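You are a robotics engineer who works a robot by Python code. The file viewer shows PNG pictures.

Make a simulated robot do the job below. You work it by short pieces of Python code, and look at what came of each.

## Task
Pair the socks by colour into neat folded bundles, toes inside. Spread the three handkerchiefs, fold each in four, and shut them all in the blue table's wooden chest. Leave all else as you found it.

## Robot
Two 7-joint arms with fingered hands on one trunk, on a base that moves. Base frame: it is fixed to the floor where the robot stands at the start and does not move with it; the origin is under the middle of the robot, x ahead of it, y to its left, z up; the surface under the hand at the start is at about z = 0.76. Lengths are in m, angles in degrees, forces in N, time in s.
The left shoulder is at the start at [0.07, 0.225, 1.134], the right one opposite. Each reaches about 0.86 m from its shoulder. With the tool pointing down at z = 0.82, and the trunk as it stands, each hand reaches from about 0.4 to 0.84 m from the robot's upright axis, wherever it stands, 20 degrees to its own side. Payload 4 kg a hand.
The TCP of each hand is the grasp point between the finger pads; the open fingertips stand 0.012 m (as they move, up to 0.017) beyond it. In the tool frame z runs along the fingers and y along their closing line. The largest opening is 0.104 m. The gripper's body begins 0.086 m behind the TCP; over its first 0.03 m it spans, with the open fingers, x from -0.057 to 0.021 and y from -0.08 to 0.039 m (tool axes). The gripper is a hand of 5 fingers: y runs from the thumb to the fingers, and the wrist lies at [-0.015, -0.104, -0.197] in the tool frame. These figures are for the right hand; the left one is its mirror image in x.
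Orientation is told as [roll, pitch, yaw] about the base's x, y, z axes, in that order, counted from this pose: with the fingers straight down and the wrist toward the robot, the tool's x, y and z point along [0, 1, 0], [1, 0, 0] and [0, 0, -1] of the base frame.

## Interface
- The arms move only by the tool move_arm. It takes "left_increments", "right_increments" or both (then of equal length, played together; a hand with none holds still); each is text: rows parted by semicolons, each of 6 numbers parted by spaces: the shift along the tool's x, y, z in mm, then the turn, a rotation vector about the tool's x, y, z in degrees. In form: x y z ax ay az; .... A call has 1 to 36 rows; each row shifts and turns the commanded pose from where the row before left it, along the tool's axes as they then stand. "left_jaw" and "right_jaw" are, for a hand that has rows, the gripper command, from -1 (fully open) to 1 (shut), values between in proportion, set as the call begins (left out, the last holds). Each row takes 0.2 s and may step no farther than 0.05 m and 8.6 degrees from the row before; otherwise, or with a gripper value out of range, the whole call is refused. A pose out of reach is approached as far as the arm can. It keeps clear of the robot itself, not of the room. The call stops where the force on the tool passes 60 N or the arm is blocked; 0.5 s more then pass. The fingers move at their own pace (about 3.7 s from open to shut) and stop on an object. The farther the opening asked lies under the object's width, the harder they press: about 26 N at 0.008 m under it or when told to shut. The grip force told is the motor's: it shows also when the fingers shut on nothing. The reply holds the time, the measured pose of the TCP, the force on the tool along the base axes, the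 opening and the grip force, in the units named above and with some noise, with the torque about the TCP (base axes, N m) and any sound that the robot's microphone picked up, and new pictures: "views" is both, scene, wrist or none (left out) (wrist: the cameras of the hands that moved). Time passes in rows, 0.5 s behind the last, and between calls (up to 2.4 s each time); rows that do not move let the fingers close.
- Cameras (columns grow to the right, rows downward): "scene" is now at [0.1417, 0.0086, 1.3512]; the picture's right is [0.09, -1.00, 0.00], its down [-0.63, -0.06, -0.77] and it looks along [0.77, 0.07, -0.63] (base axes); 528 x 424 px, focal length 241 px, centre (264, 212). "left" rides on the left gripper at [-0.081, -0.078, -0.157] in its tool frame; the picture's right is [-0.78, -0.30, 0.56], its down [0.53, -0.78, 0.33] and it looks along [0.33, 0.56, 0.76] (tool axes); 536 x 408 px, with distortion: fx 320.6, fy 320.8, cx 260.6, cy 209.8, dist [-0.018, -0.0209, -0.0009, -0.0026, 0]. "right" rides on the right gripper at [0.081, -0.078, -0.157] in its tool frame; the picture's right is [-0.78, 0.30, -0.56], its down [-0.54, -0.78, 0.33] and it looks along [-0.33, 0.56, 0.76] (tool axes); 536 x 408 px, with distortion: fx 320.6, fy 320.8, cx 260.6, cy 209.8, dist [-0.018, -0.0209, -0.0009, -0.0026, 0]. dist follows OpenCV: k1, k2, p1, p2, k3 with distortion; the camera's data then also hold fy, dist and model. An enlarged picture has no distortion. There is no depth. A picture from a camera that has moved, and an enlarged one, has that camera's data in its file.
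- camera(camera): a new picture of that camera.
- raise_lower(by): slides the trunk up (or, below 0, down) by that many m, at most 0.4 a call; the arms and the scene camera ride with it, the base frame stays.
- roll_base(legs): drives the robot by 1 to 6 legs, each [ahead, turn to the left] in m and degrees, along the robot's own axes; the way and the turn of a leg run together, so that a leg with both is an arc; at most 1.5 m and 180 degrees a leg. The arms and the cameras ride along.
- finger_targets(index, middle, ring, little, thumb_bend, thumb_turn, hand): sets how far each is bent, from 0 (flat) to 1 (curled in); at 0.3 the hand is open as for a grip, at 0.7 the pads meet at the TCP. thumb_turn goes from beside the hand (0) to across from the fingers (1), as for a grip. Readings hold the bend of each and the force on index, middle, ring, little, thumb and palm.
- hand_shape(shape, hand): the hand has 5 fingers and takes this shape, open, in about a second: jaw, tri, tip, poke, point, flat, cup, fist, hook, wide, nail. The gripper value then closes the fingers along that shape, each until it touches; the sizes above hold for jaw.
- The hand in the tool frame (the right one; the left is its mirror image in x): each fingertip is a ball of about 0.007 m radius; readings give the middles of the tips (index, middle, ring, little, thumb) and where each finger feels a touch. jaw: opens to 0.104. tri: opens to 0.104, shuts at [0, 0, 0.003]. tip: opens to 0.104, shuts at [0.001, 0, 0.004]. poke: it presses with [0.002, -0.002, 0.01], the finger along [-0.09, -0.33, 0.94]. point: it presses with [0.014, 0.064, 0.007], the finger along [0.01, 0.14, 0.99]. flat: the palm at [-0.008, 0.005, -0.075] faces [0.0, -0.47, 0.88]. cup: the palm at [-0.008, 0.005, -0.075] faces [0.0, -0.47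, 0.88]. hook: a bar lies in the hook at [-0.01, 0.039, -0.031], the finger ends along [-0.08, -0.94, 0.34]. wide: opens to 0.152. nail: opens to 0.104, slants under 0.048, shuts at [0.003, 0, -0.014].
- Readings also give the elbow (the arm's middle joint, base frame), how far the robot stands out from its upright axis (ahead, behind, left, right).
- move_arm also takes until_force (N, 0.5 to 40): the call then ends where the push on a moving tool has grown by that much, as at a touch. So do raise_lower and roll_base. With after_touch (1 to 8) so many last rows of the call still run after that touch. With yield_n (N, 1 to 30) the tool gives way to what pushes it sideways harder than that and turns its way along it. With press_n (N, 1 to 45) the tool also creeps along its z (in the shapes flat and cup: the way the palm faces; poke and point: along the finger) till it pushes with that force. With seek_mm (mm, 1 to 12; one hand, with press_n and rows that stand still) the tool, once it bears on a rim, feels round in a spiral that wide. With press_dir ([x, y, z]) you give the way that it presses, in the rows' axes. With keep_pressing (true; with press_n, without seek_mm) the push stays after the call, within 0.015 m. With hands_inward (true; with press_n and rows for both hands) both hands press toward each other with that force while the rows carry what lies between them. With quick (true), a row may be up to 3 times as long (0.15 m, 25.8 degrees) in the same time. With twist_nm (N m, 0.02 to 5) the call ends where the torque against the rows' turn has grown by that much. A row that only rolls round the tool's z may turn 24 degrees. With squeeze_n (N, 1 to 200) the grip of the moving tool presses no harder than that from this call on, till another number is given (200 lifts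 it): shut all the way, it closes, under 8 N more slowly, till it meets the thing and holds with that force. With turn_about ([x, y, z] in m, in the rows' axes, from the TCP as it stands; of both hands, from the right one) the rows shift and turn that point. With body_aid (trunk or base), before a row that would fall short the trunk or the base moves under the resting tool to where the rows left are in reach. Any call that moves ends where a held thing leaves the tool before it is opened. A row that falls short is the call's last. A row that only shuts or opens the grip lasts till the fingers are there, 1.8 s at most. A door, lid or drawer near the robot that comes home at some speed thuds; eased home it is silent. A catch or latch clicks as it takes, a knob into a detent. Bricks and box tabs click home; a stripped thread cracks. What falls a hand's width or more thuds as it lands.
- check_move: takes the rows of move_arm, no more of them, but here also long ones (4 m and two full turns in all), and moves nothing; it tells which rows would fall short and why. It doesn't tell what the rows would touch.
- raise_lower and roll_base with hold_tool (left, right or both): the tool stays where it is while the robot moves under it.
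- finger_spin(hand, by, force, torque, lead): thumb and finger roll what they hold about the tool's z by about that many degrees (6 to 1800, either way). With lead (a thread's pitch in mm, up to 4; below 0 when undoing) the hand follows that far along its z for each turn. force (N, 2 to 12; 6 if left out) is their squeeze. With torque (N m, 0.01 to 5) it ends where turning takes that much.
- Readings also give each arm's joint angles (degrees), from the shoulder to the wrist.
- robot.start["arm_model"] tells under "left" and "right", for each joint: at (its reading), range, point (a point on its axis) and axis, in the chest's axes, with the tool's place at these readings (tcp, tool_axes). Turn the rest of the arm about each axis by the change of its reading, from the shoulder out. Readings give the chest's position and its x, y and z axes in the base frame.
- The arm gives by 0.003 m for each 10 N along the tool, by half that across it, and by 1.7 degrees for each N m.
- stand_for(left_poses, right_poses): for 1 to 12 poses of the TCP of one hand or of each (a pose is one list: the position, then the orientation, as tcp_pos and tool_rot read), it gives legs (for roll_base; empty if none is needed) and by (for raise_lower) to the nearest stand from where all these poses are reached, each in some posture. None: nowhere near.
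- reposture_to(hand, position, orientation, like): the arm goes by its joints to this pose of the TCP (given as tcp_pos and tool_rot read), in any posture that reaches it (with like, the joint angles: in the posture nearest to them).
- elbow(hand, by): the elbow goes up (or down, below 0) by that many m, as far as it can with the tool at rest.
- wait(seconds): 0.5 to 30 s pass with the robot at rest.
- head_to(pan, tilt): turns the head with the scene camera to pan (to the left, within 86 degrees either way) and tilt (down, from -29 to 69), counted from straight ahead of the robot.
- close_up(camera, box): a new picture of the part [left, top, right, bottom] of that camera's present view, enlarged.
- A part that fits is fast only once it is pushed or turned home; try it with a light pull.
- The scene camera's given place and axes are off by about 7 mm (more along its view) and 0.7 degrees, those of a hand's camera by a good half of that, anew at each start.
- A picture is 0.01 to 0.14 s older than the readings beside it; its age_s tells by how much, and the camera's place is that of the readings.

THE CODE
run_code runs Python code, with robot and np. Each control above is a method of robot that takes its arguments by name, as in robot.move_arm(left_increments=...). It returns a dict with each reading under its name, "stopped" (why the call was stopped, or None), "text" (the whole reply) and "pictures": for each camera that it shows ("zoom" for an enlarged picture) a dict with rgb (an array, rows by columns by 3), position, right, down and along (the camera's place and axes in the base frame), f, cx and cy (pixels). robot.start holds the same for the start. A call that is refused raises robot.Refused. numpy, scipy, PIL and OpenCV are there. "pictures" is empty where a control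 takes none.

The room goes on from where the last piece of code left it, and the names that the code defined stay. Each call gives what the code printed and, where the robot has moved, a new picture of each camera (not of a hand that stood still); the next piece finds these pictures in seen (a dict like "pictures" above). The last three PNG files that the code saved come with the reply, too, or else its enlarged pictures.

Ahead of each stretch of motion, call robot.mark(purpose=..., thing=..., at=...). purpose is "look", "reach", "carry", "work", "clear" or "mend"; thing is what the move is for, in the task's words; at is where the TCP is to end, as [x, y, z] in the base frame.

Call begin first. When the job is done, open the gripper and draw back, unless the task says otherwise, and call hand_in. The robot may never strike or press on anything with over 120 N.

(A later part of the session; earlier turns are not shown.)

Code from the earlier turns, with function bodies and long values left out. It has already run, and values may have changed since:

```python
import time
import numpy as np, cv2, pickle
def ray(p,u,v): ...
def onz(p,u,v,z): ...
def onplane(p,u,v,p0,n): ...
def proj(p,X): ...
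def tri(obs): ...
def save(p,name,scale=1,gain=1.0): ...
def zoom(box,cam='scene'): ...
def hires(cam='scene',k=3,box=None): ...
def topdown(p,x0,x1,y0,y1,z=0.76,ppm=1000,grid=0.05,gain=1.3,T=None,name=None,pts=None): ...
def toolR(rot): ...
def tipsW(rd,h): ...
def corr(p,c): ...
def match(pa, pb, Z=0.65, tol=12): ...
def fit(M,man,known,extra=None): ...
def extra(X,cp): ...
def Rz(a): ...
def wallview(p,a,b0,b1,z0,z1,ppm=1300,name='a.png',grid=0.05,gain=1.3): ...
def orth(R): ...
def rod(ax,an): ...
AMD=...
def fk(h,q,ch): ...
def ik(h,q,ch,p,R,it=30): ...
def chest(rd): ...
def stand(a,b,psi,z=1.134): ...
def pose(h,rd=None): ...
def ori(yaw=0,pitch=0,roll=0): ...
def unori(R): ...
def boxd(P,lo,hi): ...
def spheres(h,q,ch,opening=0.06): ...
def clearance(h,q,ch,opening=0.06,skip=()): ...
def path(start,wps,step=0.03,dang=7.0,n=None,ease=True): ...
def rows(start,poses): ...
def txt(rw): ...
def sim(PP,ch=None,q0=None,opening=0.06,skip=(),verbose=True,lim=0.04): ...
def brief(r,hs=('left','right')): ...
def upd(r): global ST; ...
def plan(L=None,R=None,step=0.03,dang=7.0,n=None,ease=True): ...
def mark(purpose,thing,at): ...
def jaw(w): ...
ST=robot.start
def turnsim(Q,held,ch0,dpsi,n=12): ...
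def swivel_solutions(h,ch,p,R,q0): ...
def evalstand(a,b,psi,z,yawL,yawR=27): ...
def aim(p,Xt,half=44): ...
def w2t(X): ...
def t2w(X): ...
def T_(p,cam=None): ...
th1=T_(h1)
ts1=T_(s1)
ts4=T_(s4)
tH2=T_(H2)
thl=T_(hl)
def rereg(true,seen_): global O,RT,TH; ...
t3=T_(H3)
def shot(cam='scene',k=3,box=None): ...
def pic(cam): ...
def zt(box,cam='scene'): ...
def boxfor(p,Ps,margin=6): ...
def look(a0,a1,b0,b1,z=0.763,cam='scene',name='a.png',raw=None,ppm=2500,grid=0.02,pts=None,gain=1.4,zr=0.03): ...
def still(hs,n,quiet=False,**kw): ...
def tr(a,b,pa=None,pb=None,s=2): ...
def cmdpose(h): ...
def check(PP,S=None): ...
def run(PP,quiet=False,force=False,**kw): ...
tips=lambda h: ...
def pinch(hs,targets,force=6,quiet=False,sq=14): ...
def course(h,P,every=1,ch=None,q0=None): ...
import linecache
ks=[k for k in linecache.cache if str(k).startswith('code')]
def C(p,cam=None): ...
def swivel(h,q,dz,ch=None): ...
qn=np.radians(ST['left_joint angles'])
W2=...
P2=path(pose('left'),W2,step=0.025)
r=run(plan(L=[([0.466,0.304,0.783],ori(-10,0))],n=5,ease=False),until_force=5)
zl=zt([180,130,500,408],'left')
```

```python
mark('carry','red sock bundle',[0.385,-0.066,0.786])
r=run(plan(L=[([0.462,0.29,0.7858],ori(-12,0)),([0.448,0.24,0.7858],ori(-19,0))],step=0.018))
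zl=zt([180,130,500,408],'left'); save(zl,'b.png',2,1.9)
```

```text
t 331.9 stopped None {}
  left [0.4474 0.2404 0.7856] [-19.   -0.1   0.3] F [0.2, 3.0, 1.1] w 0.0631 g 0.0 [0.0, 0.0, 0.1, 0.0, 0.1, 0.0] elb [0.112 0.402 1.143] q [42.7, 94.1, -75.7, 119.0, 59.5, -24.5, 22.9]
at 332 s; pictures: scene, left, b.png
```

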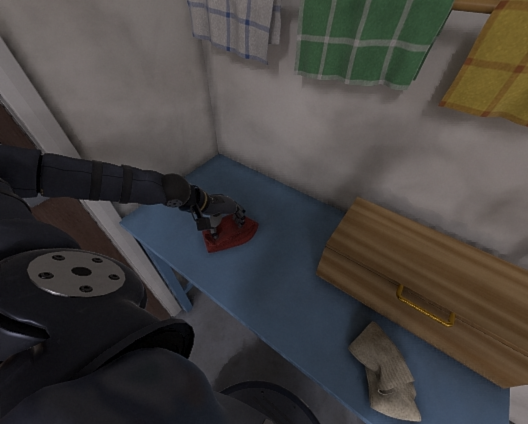

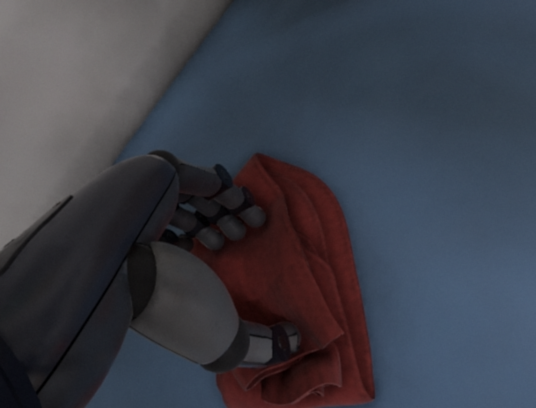

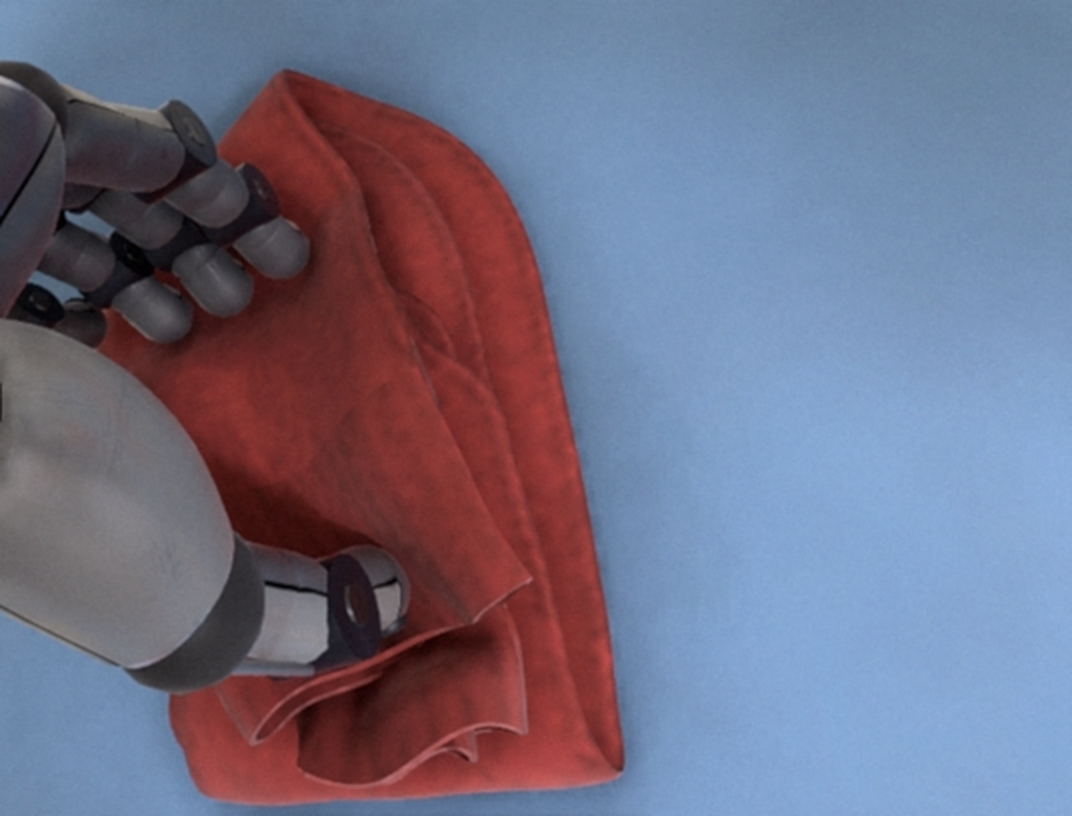

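```python
PP=plan(L=[([0.425,0.17,0.7853],ori(-30,0)),([0.395,0.06,0.7853],ori(-49,0)),([0.385,-0.062,0.7853],ori(-62,0))],step=0.024)
sim(PP); r=run(PP)
zl=zt([180,130,500,408],'left'); save(zl,'b.png',2,1.9)
```

```text
left n 14 err 0.0002 q [ 46.  56. -78. 134.  45. -53.  18.] elbow [0.259 0.334 1.001] max b 0.402 {'handle': (0.031, 'upper', 8), 'chest': (0.023, 'fing', 11)}
t 336.9 stopped None {}
  left [ 0.3847 -0.0621  0.7861] [-62.1  -0.1  -0.1] F [-0.7, 3.2, 0.8] w 0.0623 g 0.0 [0.0, 0.0, 0.1, 0.0, 0.0, 0.0] elb [0.26  0.334 1.002] q [46.6, 56.2, -77.8, 134.3, 45.7, -53.1, 17.7]
at 337 s; pictures: scene, left, b.png
```

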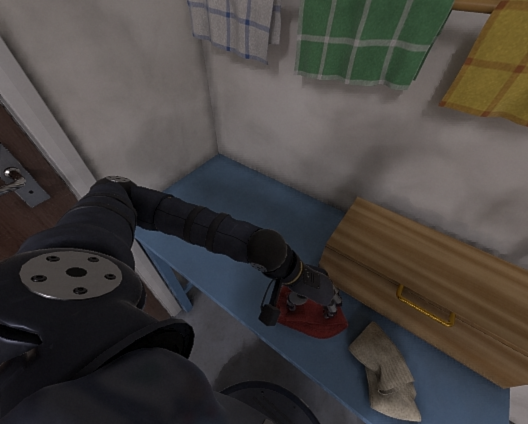

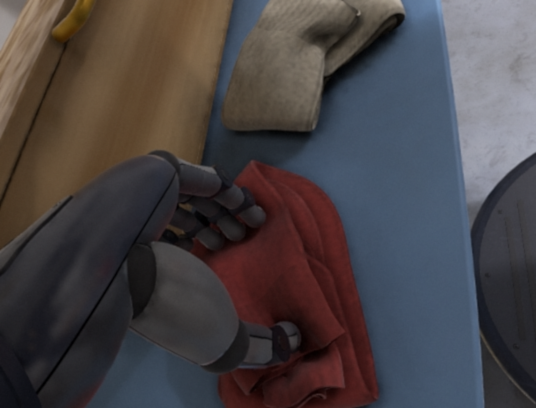

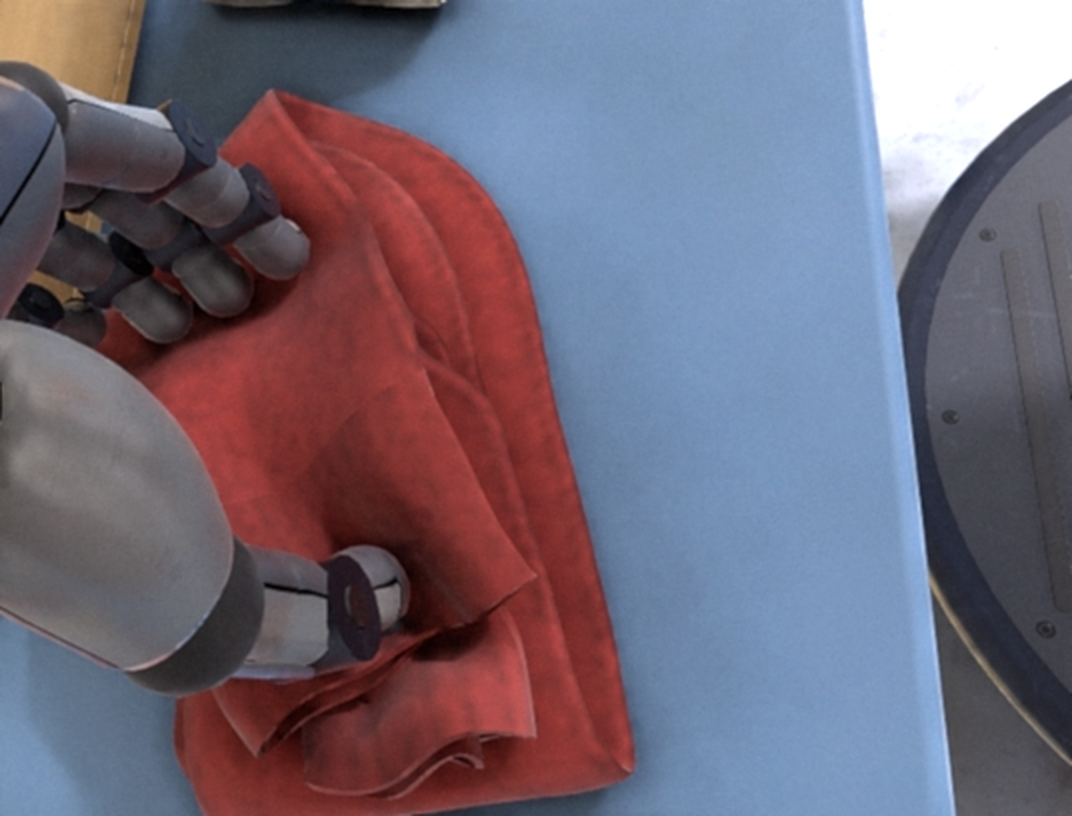

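```python
mark('look','handkerchiefs on the rail',pose('left')[0])
sA=shot('scene',3)
r=upd(robot.head_to(pan=-3,tilt=28))
sB=shot('scene',3); save(sB,'a.png',1,1.4); print(sA['position'],sB['position'])
```

```text
[ 0.1548 -0.0957  1.3409] [ 0.1897 -0.1495  1.3741]
at 340 s; pictures: scene, a.png
```

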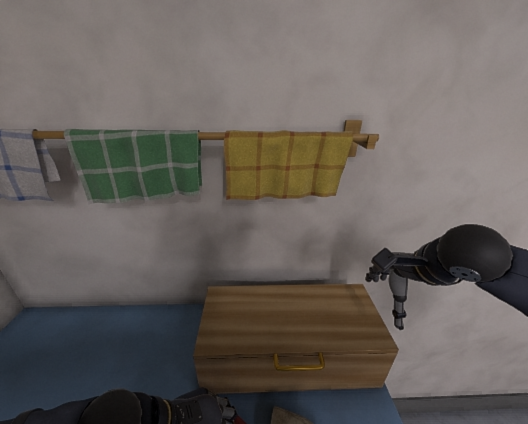

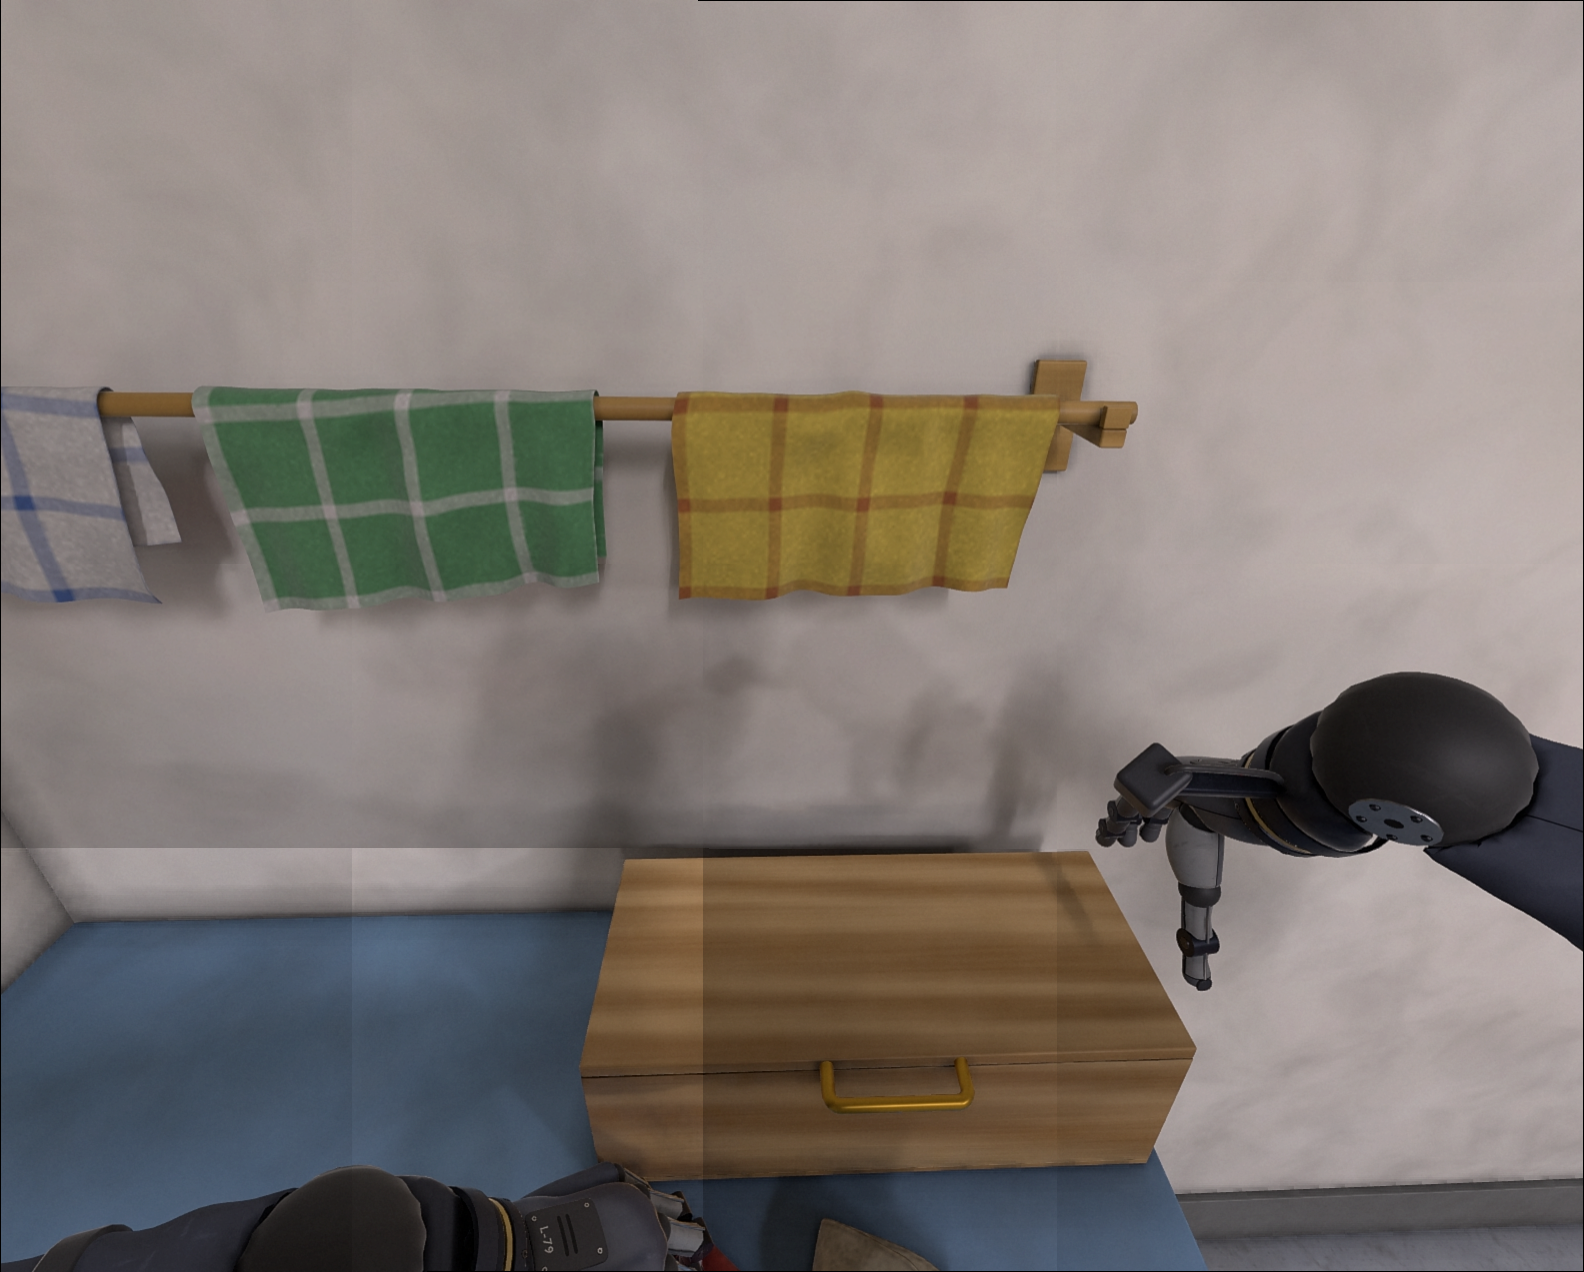

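```python
print('yellow')
for a_,b_,c_ in(((851,343),(1119,337),(680,599)),((945,335),(1238,350),(772,597)),((1021,331),(1350,367),(853,595)),((1103,325),(1485,378),(938,586)),((960,234),(1299,229),(775,504)),((1050,233),(1429,245),(863,505)),((985,114),(1375,75),(780,405)),((1080,111),(1534,80),(876,402))):
    x_,e_=tri([(th1,*a_),(t3,*b_),(sB,*c_)]); print(x_.round(4),np.round(e_,4))
print(th1['position'],t3['position'],tH2['position'],ts1['position'],ts4['position'],thl['position'])
save(th1,'a.png',1,1.3); save(sA,'b.png',1,1.3)
for px in ((680,599),(1008,587),(598,582),(268,611),(162,603)): print(px,[onplane(sB,*px,np.array([a_,0,0]),np.array([1,0,0])).round(4) for a_ in (0.635,0.645)])
```

```text
yellow
[ 0.6349 -0.0959  1.1688] [0.0011 0.001  0.0011]
[ 0.6224 -0.1573  1.1771] [0.0017 0.0014 0.0022]
[ 0.6279 -0.2114  1.1765] [0.0024 0.0017 0.0029]
[ 0.6336 -0.2699  1.1795] [0.0013 0.0024 0.0021]
[ 0.6336 -0.1603  1.2353] [0.0013 0.0019 0.0013]
[ 0.6266 -0.2148  1.2371] [0.001  0.0011 0.0011]
[ 0.6282 -0.1625  1.2969] [0.001  0.0012 0.001 ]
[ 0.6361 -0.2201  1.2978] [0.0008 0.001  0.001 ]
[ 0.14   -0.0164  1.3485] [ 0.1664 -0.1071  1.3436] [0.1181 0.0496 1.3601] [0.1313 0.0318 1.36  ] [ 0.1118 -0.0807  1.3436] [ 0.51   -0.0343  1.2187]
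(680, 599) [array([ 0.635 , -0.0956,  1.1675]), array([ 0.645 , -0.0944,  1.1629])]
(1008, 587) [array([ 0.635 , -0.3189,  1.1757]), array([ 0.645 , -0.3227,  1.1712])]
(598, 582) [array([ 0.635 , -0.0422,  1.1802]), array([ 0.645 , -0.0398,  1.1758])]
(268, 611) [array([0.635 , 0.1767, 1.1599]), array([0.645, 0.184, 1.155])]
(162, 603) [array([0.635 , 0.2422, 1.166 ]), array([0.645 , 0.251 , 1.1613])]
at 340 s; pictures: a.png, b.png
```

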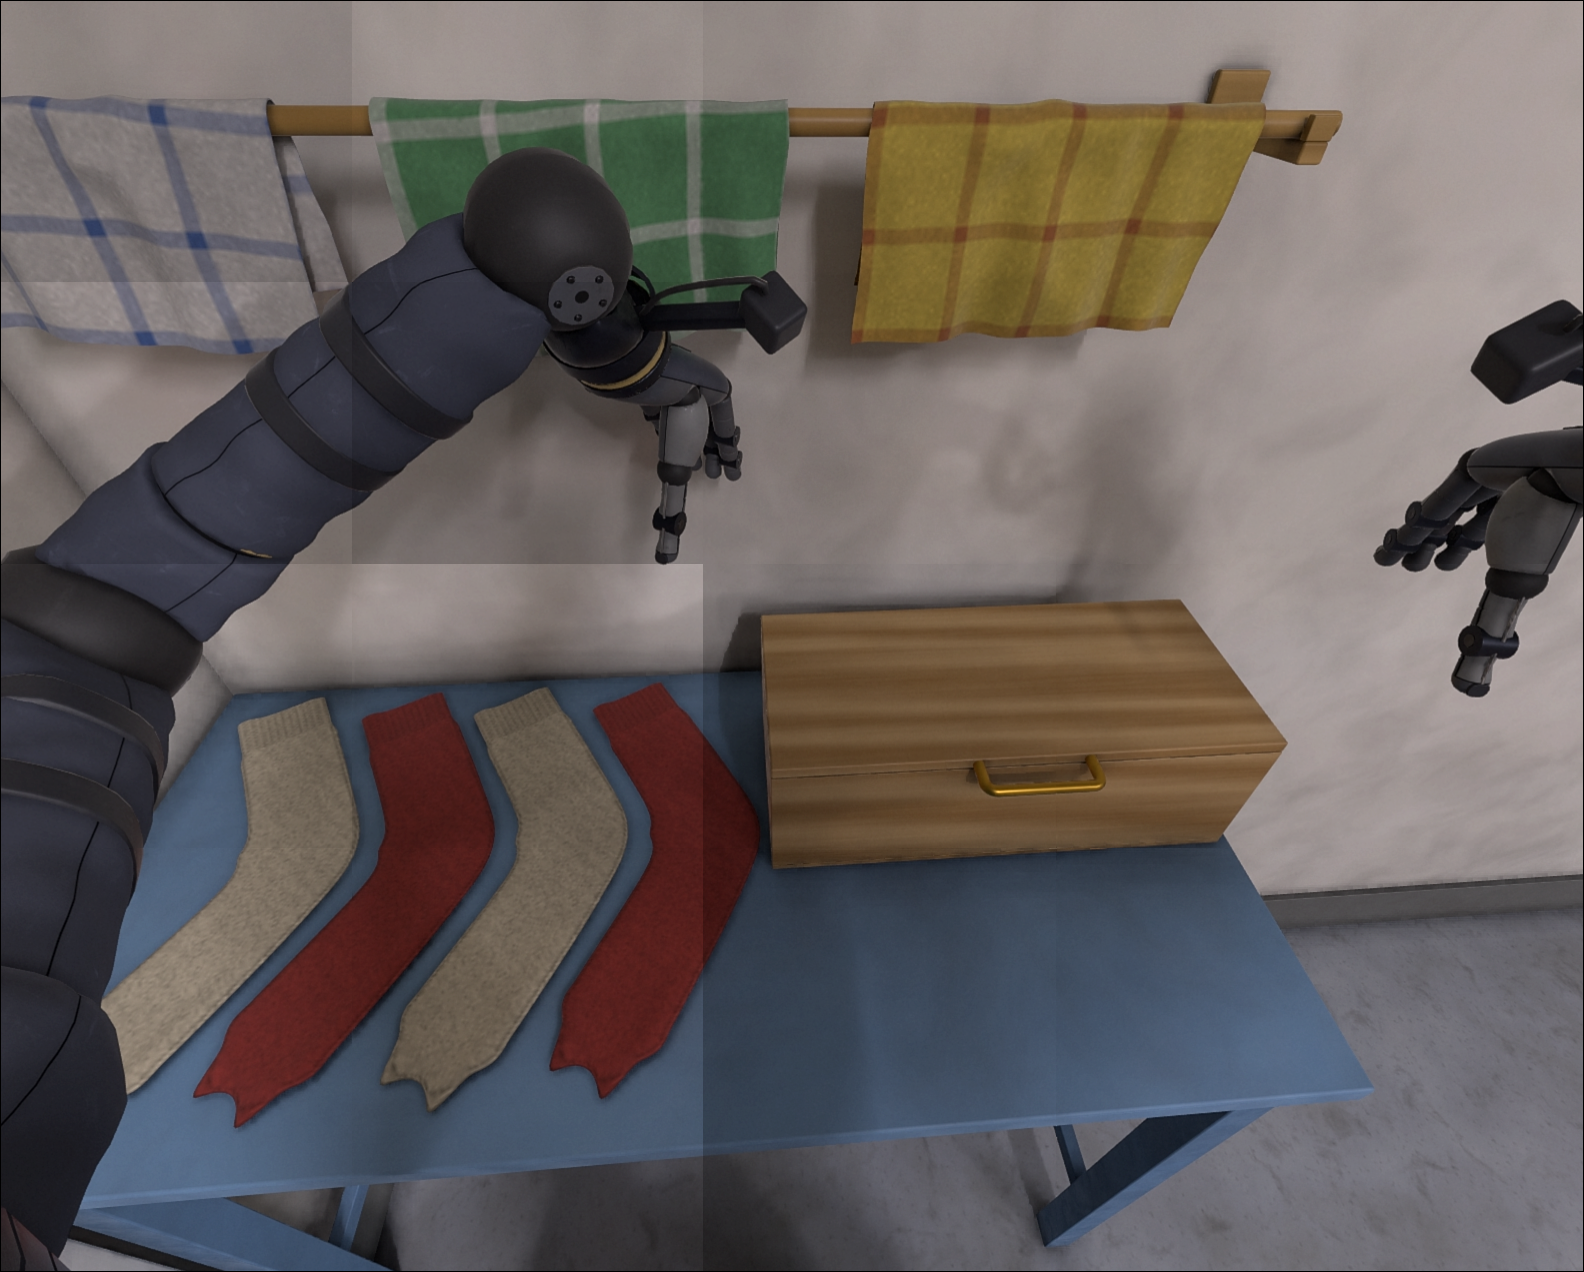

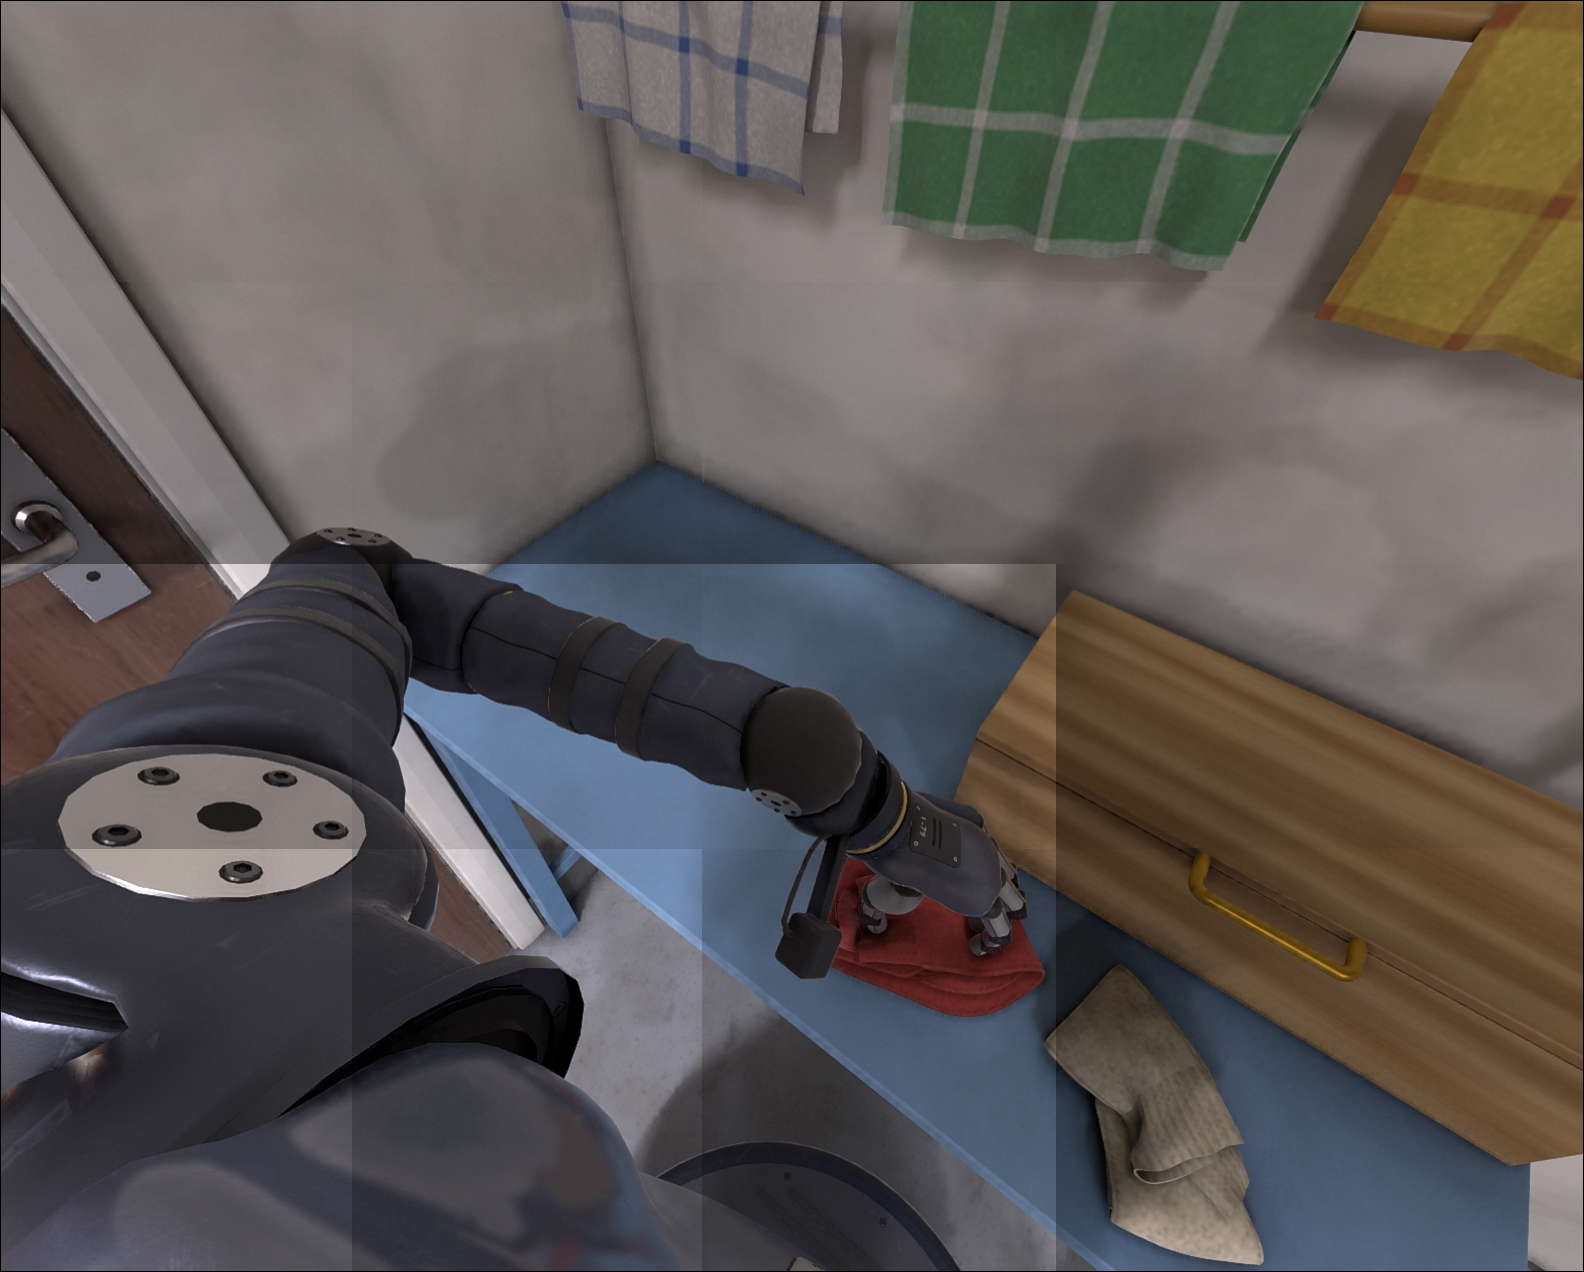

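```python
p_,R_,P_,A_=fk('left',np.radians(ST['left_joint angles']),chest(ST))
print(P_.round(3)); print(np.linalg.norm(P_[3]-P_[1]),np.linalg.norm(P_[5]-P_[3]),(R_.T@(P_[5]-p_)).round(3),(R_.T@A_[6]).round(3))
print(ST['stands out'],chest(ST),ST['robot x, y, heading'])
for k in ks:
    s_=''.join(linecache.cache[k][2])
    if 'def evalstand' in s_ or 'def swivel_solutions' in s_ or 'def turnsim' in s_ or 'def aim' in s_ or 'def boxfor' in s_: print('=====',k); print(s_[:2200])
```

```text
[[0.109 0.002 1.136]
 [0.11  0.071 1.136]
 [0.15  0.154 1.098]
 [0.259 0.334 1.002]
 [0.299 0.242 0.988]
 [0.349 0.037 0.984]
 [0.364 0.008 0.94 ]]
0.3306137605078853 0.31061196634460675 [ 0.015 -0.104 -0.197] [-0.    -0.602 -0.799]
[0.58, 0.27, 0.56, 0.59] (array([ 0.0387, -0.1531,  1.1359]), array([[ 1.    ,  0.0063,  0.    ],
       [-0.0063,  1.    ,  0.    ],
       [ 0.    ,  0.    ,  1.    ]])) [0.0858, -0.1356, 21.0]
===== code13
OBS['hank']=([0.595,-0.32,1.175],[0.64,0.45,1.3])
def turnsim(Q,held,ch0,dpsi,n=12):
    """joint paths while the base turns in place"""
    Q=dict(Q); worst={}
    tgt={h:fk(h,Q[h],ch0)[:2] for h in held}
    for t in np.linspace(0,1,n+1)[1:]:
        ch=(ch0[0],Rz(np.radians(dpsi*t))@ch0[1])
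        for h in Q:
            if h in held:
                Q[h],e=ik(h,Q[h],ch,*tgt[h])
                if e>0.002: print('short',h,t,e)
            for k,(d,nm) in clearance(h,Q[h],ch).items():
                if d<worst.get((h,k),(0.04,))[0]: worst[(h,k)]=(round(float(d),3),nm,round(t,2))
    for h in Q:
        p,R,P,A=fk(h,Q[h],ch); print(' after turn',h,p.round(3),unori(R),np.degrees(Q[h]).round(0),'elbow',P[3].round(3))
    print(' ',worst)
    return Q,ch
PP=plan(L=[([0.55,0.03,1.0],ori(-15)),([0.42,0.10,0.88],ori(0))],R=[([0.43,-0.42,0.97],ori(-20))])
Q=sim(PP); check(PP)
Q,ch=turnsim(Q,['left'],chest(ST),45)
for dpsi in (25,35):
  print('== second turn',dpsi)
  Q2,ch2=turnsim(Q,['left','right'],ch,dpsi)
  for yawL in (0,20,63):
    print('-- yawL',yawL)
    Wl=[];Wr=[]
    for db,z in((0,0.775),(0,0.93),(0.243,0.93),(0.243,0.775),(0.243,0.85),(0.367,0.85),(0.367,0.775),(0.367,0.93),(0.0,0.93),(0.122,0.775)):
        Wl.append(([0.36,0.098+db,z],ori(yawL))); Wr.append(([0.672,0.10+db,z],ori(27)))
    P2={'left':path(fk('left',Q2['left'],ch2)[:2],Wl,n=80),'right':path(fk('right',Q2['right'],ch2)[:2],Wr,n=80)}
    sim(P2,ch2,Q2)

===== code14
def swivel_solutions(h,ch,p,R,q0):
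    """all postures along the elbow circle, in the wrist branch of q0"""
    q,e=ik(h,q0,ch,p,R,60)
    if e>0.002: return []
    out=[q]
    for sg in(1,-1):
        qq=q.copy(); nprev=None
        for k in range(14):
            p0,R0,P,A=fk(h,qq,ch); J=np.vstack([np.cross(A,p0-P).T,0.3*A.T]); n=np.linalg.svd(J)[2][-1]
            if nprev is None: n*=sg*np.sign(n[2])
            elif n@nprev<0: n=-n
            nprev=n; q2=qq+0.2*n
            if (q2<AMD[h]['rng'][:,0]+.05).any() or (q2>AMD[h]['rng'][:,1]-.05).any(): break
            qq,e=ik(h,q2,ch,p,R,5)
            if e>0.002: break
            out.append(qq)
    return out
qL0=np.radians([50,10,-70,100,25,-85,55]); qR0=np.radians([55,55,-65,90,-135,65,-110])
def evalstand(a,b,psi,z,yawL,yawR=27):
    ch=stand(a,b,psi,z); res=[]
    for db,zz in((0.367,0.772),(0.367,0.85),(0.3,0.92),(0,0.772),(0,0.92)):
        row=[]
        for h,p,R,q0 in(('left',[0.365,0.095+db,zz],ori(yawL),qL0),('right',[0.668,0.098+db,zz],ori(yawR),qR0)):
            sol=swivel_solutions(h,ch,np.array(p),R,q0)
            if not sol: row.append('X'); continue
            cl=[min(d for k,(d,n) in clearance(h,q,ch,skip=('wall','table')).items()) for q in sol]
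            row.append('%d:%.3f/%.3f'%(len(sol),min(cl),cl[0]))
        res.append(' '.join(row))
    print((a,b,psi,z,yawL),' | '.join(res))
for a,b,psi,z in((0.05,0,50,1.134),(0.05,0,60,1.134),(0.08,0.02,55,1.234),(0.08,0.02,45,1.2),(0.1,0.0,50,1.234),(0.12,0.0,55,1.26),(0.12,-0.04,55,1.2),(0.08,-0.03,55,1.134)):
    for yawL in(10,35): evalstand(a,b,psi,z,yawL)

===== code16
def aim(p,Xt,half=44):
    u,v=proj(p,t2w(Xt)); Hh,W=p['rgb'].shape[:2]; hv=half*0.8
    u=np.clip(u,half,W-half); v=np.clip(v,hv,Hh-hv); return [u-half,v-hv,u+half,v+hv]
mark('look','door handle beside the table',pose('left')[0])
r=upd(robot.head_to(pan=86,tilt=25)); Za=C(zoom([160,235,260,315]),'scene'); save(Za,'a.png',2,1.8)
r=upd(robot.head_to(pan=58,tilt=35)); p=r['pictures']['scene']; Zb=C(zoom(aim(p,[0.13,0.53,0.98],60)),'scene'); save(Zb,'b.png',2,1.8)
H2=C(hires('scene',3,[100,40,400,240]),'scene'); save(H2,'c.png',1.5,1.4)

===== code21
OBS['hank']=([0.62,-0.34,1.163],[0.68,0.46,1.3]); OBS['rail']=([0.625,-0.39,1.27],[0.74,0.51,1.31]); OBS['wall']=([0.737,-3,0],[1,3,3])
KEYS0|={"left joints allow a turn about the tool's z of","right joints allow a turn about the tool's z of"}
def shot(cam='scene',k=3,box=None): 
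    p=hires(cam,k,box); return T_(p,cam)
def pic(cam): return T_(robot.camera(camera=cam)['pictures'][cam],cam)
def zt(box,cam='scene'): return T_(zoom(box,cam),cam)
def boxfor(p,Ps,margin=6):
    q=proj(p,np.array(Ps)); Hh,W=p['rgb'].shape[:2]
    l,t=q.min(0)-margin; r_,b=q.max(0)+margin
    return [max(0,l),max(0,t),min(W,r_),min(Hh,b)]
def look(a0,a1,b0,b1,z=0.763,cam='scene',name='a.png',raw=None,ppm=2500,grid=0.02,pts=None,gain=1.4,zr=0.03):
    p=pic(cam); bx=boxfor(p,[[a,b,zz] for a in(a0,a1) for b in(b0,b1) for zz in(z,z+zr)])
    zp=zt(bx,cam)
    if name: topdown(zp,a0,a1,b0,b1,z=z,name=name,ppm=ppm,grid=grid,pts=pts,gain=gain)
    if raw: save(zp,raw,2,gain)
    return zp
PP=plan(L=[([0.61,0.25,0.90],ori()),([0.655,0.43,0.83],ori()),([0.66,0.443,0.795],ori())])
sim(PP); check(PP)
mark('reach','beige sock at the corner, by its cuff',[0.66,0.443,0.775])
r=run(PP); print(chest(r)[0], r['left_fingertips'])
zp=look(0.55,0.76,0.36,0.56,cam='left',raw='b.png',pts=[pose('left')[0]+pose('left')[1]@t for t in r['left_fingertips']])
at 340 s; pictures: none, as the robot has not moved
```

```python
def duo(c,psi=0,pitch=0,s=0.098,roll=12,toe=0,dr=0):
    c=np.array(c,float); nn=np.array([-np.sin(np.radians(psi)),np.cos(np.radians(psi)),0])
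    return {'left':(c+s*nn,ori(psi-toe,pitch,-roll+dr)),'right':(c-s*nn,ori(psi+toe,pitch,roll+dr))}
def torso_d(h,q,ch):
    S_,N_=spheres(h,q,ch); S_=S_[3:]
    zc=np.clip(S_[:,2],0.5,ch[0][2]+0.02); d_=np.linalg.norm(S_[:,:3]-np.c_[np.full(len(zc),ch[0][0]),np.full(len(zc),ch[0][1]),zc],axis=1)-0.125-S_[:,3]
    return d_.min()
def follow(h,q,ch,poses,skip=('hank','rail'),opening=0.03):
    emax=0; mm=9; cl=(9,); td=9; Qs=[]
    for i,(p,R) in enumerate(poses):
        q,e=ik(h,q,ch,p,R); emax=max(emax,e); Qs.append(q)
        mg=np.minimum(q-AMD[h]['rng'][:,0],AMD[h]['rng'][:,1]-q)
        if mg.min()<mm: mm=mg.min(); jm=(int(mg.argmin())+1,i)
        for k,(d_,n_) in clearance(h,q,ch,opening,skip).items():
            if k!='table' or n_ in('fore','upper','cam','wrist'):
                if d_<cl[0]: cl=(round(float(d_),3),k,n_,i)
        td=min(td,torso_d(h,q,ch))
    return dict(err=round(float(emax),4),margin=round(float(np.degrees(mm))),jm=jm,cl=cl,torso=round(float(td),3),Q=Qs)
def allsol(h,ch,p,R,n=40,seed=0):
    rs=np.random.RandomState(seed); out=[]; rng=AMD[h]['rng']
    for i in range(n):
        q,e=ik(h,rs.uniform(rng[:,0]*0.7,rng[:,1]*0.7),ch,p,R,60)
        if e<0.001 and all(np.abs(q-o_).max()>0.3 for o_ in out) and torso_d(h,q,ch)>0: out.append(q)
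    return out
def cyc(bc,psi_c,cc,dr=0):
    u_=np.array([np.cos(np.radians(psi_c)),np.sin(np.radians(psi_c)),0]); cc=np.array([*cc,0]); Z=np.array([0,0,1.])
    return [duo([0.633,bc,1.187],0,125,dr=dr),duo([0.56,bc,1.16],0,112,dr=dr),duo([0.47,bc,1.15],psi_c*0.15,85,dr=dr),duo([0.50,(bc+cc[1])/2,1.12],psi_c*0.6,55),
      duo(cc+0.08*u_+1.02*Z,psi_c,35),duo(cc-0.01*u_+0.875*Z,psi_c,35),duo(cc-0.10*u_+0.785*Z,psi_c,33),duo(cc-0.09*u_+0.83*Z,psi_c,15,roll=6,toe=6),duo(cc+0.775*Z,psi_c,0,roll=3,toe=12),duo(cc+0.90*Z,psi_c,5),duo(cc-0.08*u_+0.785*Z,psi_c,30)]
t0_=time.time()
for psi_b,zt_ in ((25,1.134),(25,1.234),(35,1.134),(35,1.234)):
    ch=stand(0.039,-0.153,psi_b,zt_)
    for nm,bc in(('yellow',-0.207),('green',0.067),('blue',0.35)):
        Wc=cyc(bc,25,(0.52,0.23),dr=(-10 if nm=='yellow' else 10 if nm=='green' else 25))
        for h in('left','right'):
            Pp=path(Wc[0][h],[w[h] for w in Wc[1:]],step=0.05,dang=10)
            res=[follow(h,q,ch,Pp) for q in allsol(h,ch,*Wc[0][h],n=14)]
            res.sort(key=lambda x:(x['err']>0.002,x['torso']<0,x['cl'][0]<0.01,-x['margin']))
            print(psi_b,zt_,nm,h,len(res),({k:v for k,v in res[0].items() if k!='Q'},np.degrees(res[0]['Q'][0]).round()) if res else None)
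    print(time.time()-t0_)
```

```text
25 1.134 yellow left 3 ({'err': 0.0008, 'margin': 1, 'jm': (4, 7), 'cl': (0.039, 'chest', 'fore', 0), 'torso': -0.026}, array([ 37., -16., -39.,  75.,  -1.,  44.,   5.]))
25 1.134 yellow right 5 ({'err': 0.1448, 'margin': 1, 'jm': (4, 2), 'cl': (-0.035, 'chandle', 'upper', 30), 'torso': 0.14}, array([ 32.,  80., -59., 125., -92., -96., 115.]))
25 1.134 green left 5 ({'err': 0.0001, 'margin': 5, 'jm': (4, 5), 'cl': (0.091, 'table', 'upper', 0), 'torso': 0.104}, array([ 37.,   0., -20.,  79.,   9.,  45.,   8.]))
25 1.134 green right 6 ({'err': 0.0109, 'margin': 1, 'jm': (4, 4), 'cl': (-0.035, 'chandle', 'upper', 6), 'torso': 0.095}, array([ 52.,  42., -67., 110., -98., -67., 106.]))
25 1.134 blue left 7 ({'err': 0.0002, 'margin': 19, 'jm': (4, 17), 'cl': (0.034, 'handle', 'fore', 7), 'torso': 0.158}, array([ 55.,  14., -10.,  42.,  15.,  60.,  19.]))
25 1.134 blue right 6 ({'err': 0.0002, 'margin': 2, 'jm': (2, 7), 'cl': (-0.005, 'chandle', 'upper', 1), 'torso': 0.024}, array([  62.,   -2.,  -65.,   60., -117.,  -53.,  126.]))
3.1302030086517334
25 1.234 yellow left 3 ({'err': 0.0001, 'margin': 5, 'jm': (4, 8), 'cl': (0.051, 'chest', 'fore', 0), 'torso': -0.016}, array([ 33., -14., -41.,  63.,  -1.,  60.,   3.]))
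25 1.234 yellow right 6 ({'err': 0.0762, 'margin': 1, 'jm': (4, 3), 'cl': (0.035, 'chandle', 'upper', 19), 'torso': 0.124}, array([  50.,   73.,  -93.,  113.,  -98., -113.,  117.]))
25 1.234 green left 4 ({'err': 0.0002, 'margin': 11, 'jm': (4, 5), 'cl': (0.074, 'handle', 'upper', 23), 'torso': 0.071}, array([ 30.,  -9.,  -7.,  67., -12.,  62.,  19.]))
25 1.234 green right 6 ({'err': 0.0002, 'margin': 7, 'jm': (4, 5), 'cl': (0.031, 'chest', 'fore', 21), 'torso': 0.025}, array([  30.,   33.,  -53.,   99., -122.,  -65.,  120.]))
25 1.234 blue left 0 None
25 1.234 blue right 5 ({'err': 0.0002, 'margin': 2, 'jm': (2, 7), 'cl': (0.035, 'chest', 'fore', 20), 'torso': -0.021}, array([  53.,   -7.,  -60.,   46., -135.,  -62.,  137.]))
5.5182859897613525
35 1.134 yellow left 2 ({'err': 0.07, 'margin': 1, 'jm': (5, 7), 'cl': (0.041, 'handle', 'upper', 9), 'torso': 0.08}, array([ 60., -14., -74.,  62.,  50.,  59., -18.]))
35 1.134 yellow right 8 ({'err': 0.1669, 'margin': 1, 'jm': (4, 2), 'cl': (-0.007, 'chandle', 'upper', 10), 'torso': -0.023}, array([ -5.,   5.,  37., 130.,   9.,  29.,  -2.]))
35 1.134 green left 3 ({'err': 0.0001, 'margin': 13, 'jm': (4, 5), 'cl': (0.109, 'wall', 'tip', 0), 'torso': 0.083}, array([ 46.,  -4., -36.,  66.,  22.,  52.,   2.]))
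35 1.134 green right 6 ({'err': 0.0449, 'margin': 1, 'jm': (4, 3), 'cl': (0.026, 'chest', 'fore', 0), 'torso': -0.08}, array([  15.,  -22.,   19.,  118.,  124.,  -39., -149.]))
35 1.134 blue left 0 None
35 1.134 blue right 6 ({'err': 0.0001, 'margin': 12, 'jm': (6, 7), 'cl': (-0.049, 'chandle', 'upper', 18), 'torso': 0.142}, array([  83.,   17., -101.,   74.,  -77.,  -76.,  115.]))
8.76497745513916
35 1.234 yellow left 0 None
35 1.234 yellow right 5 ({'err': 0.2084, 'margin': 1, 'jm': (2, 3), 'cl': (-0.107, 'chest', 'palm', 31), 'torso': 0.082}, array([  67.,  -20.,  120.,  117.,  106., -105., -110.]))
35 1.234 green left 4 ({'err': 0.0002, 'margin': 16, 'jm': (2, 6), 'cl': (0.109, 'wall', 'tip', 0), 'torso': 0.048}, array([ 47.,  -1., -52.,  52.,  34.,  71.,  -2.]))
35 1.234 green right 5 ({'err': 0.0036, 'margin': 1, 'jm': (4, 5), 'cl': (0.022, 'chest', 'fore', 21), 'torso': 0.066}, array([  23.,   46.,  -48.,  107., -117.,  -71.,  114.]))
35 1.234 blue left 0 None
35 1.234 blue right 7 ({'err': 0.0001, 'margin': 15, 'jm': (6, 7), 'cl': (0.019, 'chandle', 'fore', 26), 'torso': 0.141}, array([  75.,   12., -108.,   63.,  -81.,  -86.,  121.]))
11.514294862747192
at 340 s; pictures: none, as the robot has not moved
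```

```python
zs=zt([255,335,345,385],'scene'); save(zs,'a.png',2,1.6)
zl=zt([0,0,180,140],'left'); save(zl,'b.png',2,1.6)
zr_=shot('right',2); save(zr_,'c.png',1,1.4)
```

```text
at 340 s; pictures: a.png, b.png, c.png
```

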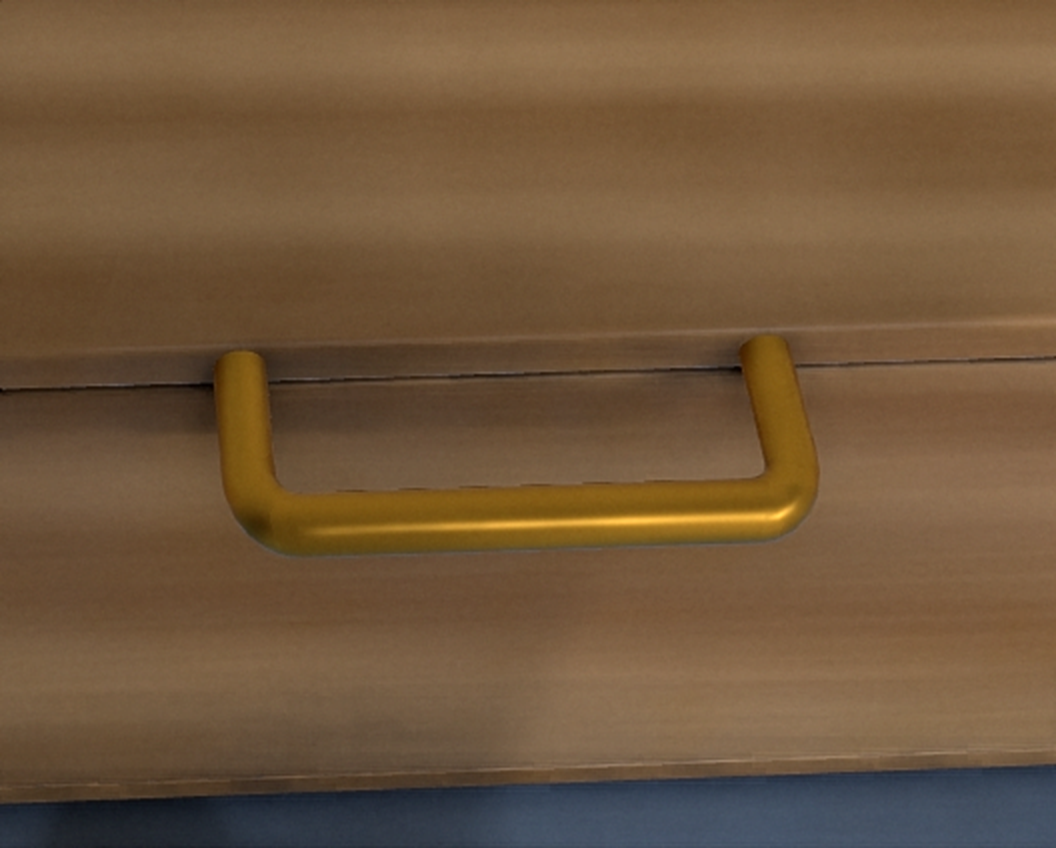

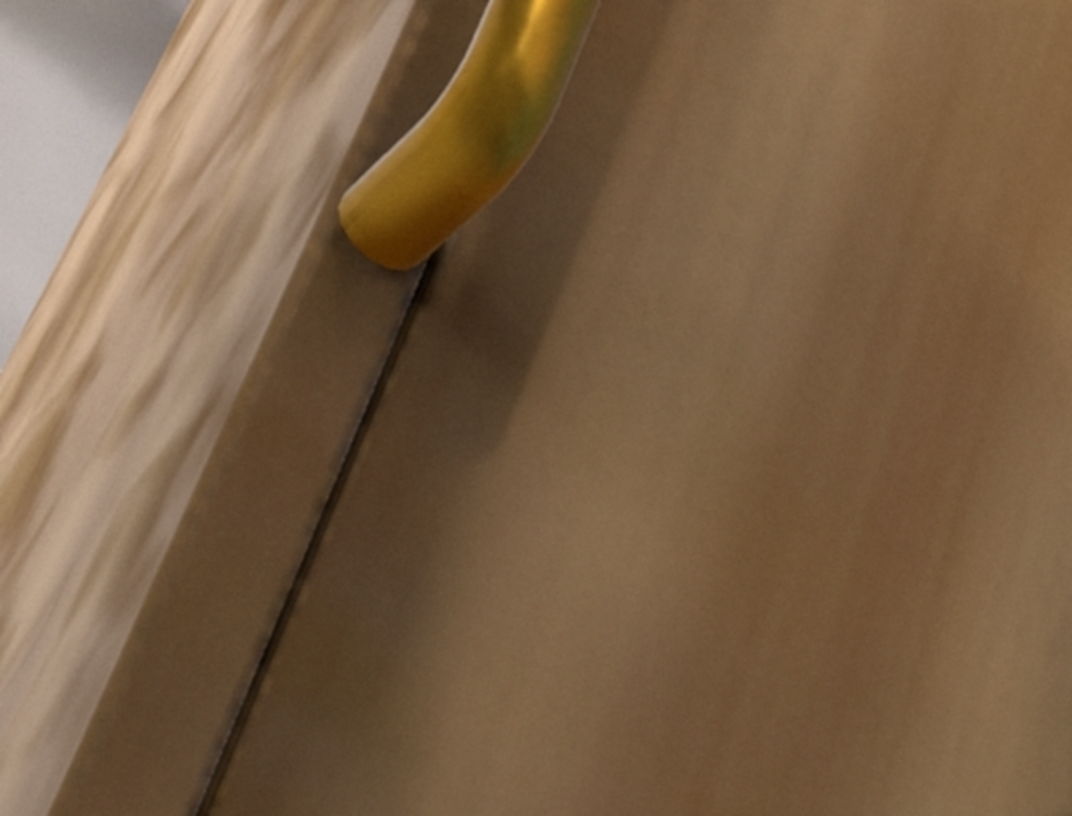

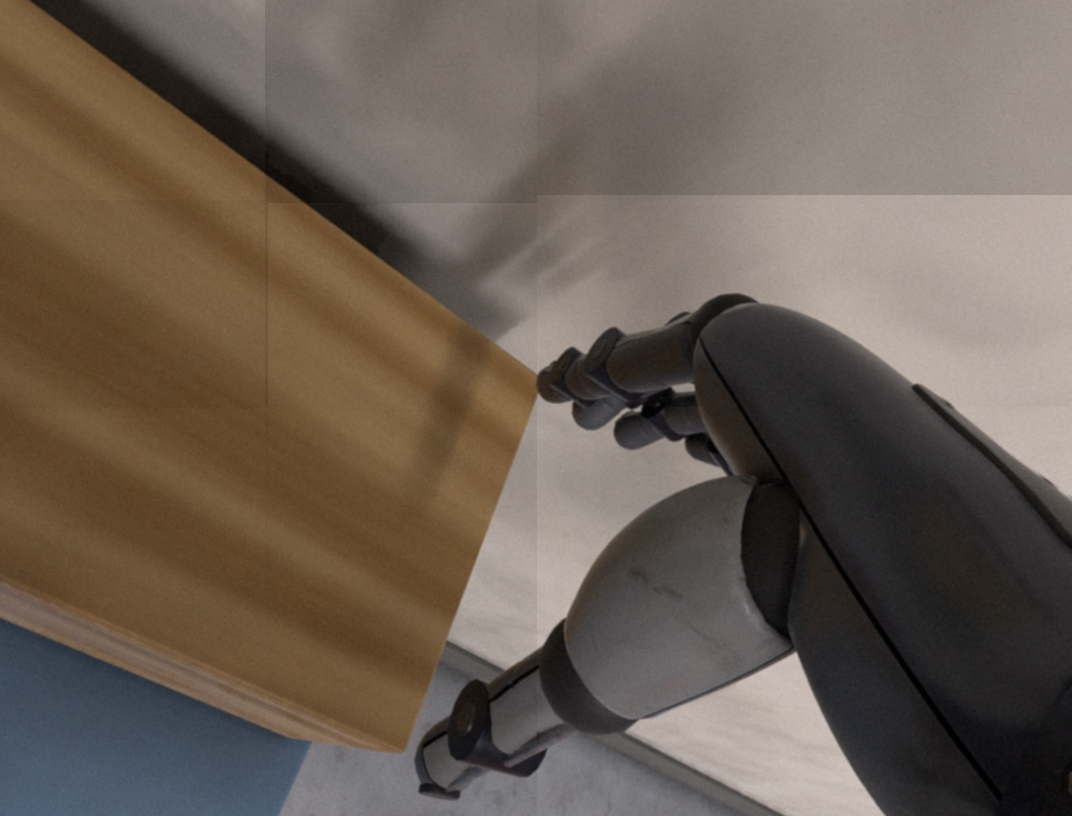

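```python
x0=tr((240,364),(380,232))
X_=np.array([1.,0,0])
for px in ((240,364),(765,349),(500,341),(500,377),(500,768),(500,785)): print(px,onplane(zs,px[0]/2,px[1]/2,np.array([x0[0],0,0]),X_).round(4))
for px in ((300,524),(520,517),(770,508),(520,486),(520,548)): print(px,onz(zs,px[0]/2,px[1]/2,x0[2]).round(4))
for px in ((200,515),(310,560)): print(onplane(zl,px[0]/2,px[1]/2,np.array([x0[0],0,0]),X_).round(4))
print(onz(zl,545/2,5/2,x0[2]))
print(onz(zr_,404,752,0.904),onz(zr_,540,378,0.904))
for px in((581,1067),(1196,1049),(625,859),(1089,852)): print(onz(sB,*px,0.904).round(4))
```

```text
[ 0.4815 -0.1908  0.8972] [0.0014 0.0014]
(240, 364) [ 0.4815 -0.192   0.8953]
(765, 349) [ 0.4815 -0.2829  0.8948]
(500, 341) [ 0.4815 -0.2365  0.8995]
(500, 377) [ 0.4815 -0.2373  0.8892]
(500, 768) [ 0.4815 -0.2475  0.7634]
(500, 785) [ 0.4815 -0.248   0.7573]
(300, 524) [ 0.4539 -0.1994  0.8972]
(520, 517) [ 0.4539 -0.2353  0.8972]
(770, 508) [ 0.4539 -0.2765  0.8972]
(520, 486) [ 0.4587 -0.2362  0.8972]
(520, 548) [ 0.4491 -0.2345  0.8972]
[ 0.4815 -0.1455  0.9024]
[ 0.4815 -0.1474  0.8923]
[ 0.459  -0.2112  0.8972]
[ 0.4797 -0.444   0.904 ] [ 0.6621 -0.4433  0.904 ]
[ 0.4798 -0.0312  0.904 ]
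[ 0.4788 -0.442   0.904 ]
[ 0.663  -0.0301  0.904 ]
[ 0.6607 -0.4434  0.904 ]
at 340 s; pictures: none, as the robot has not moved
```

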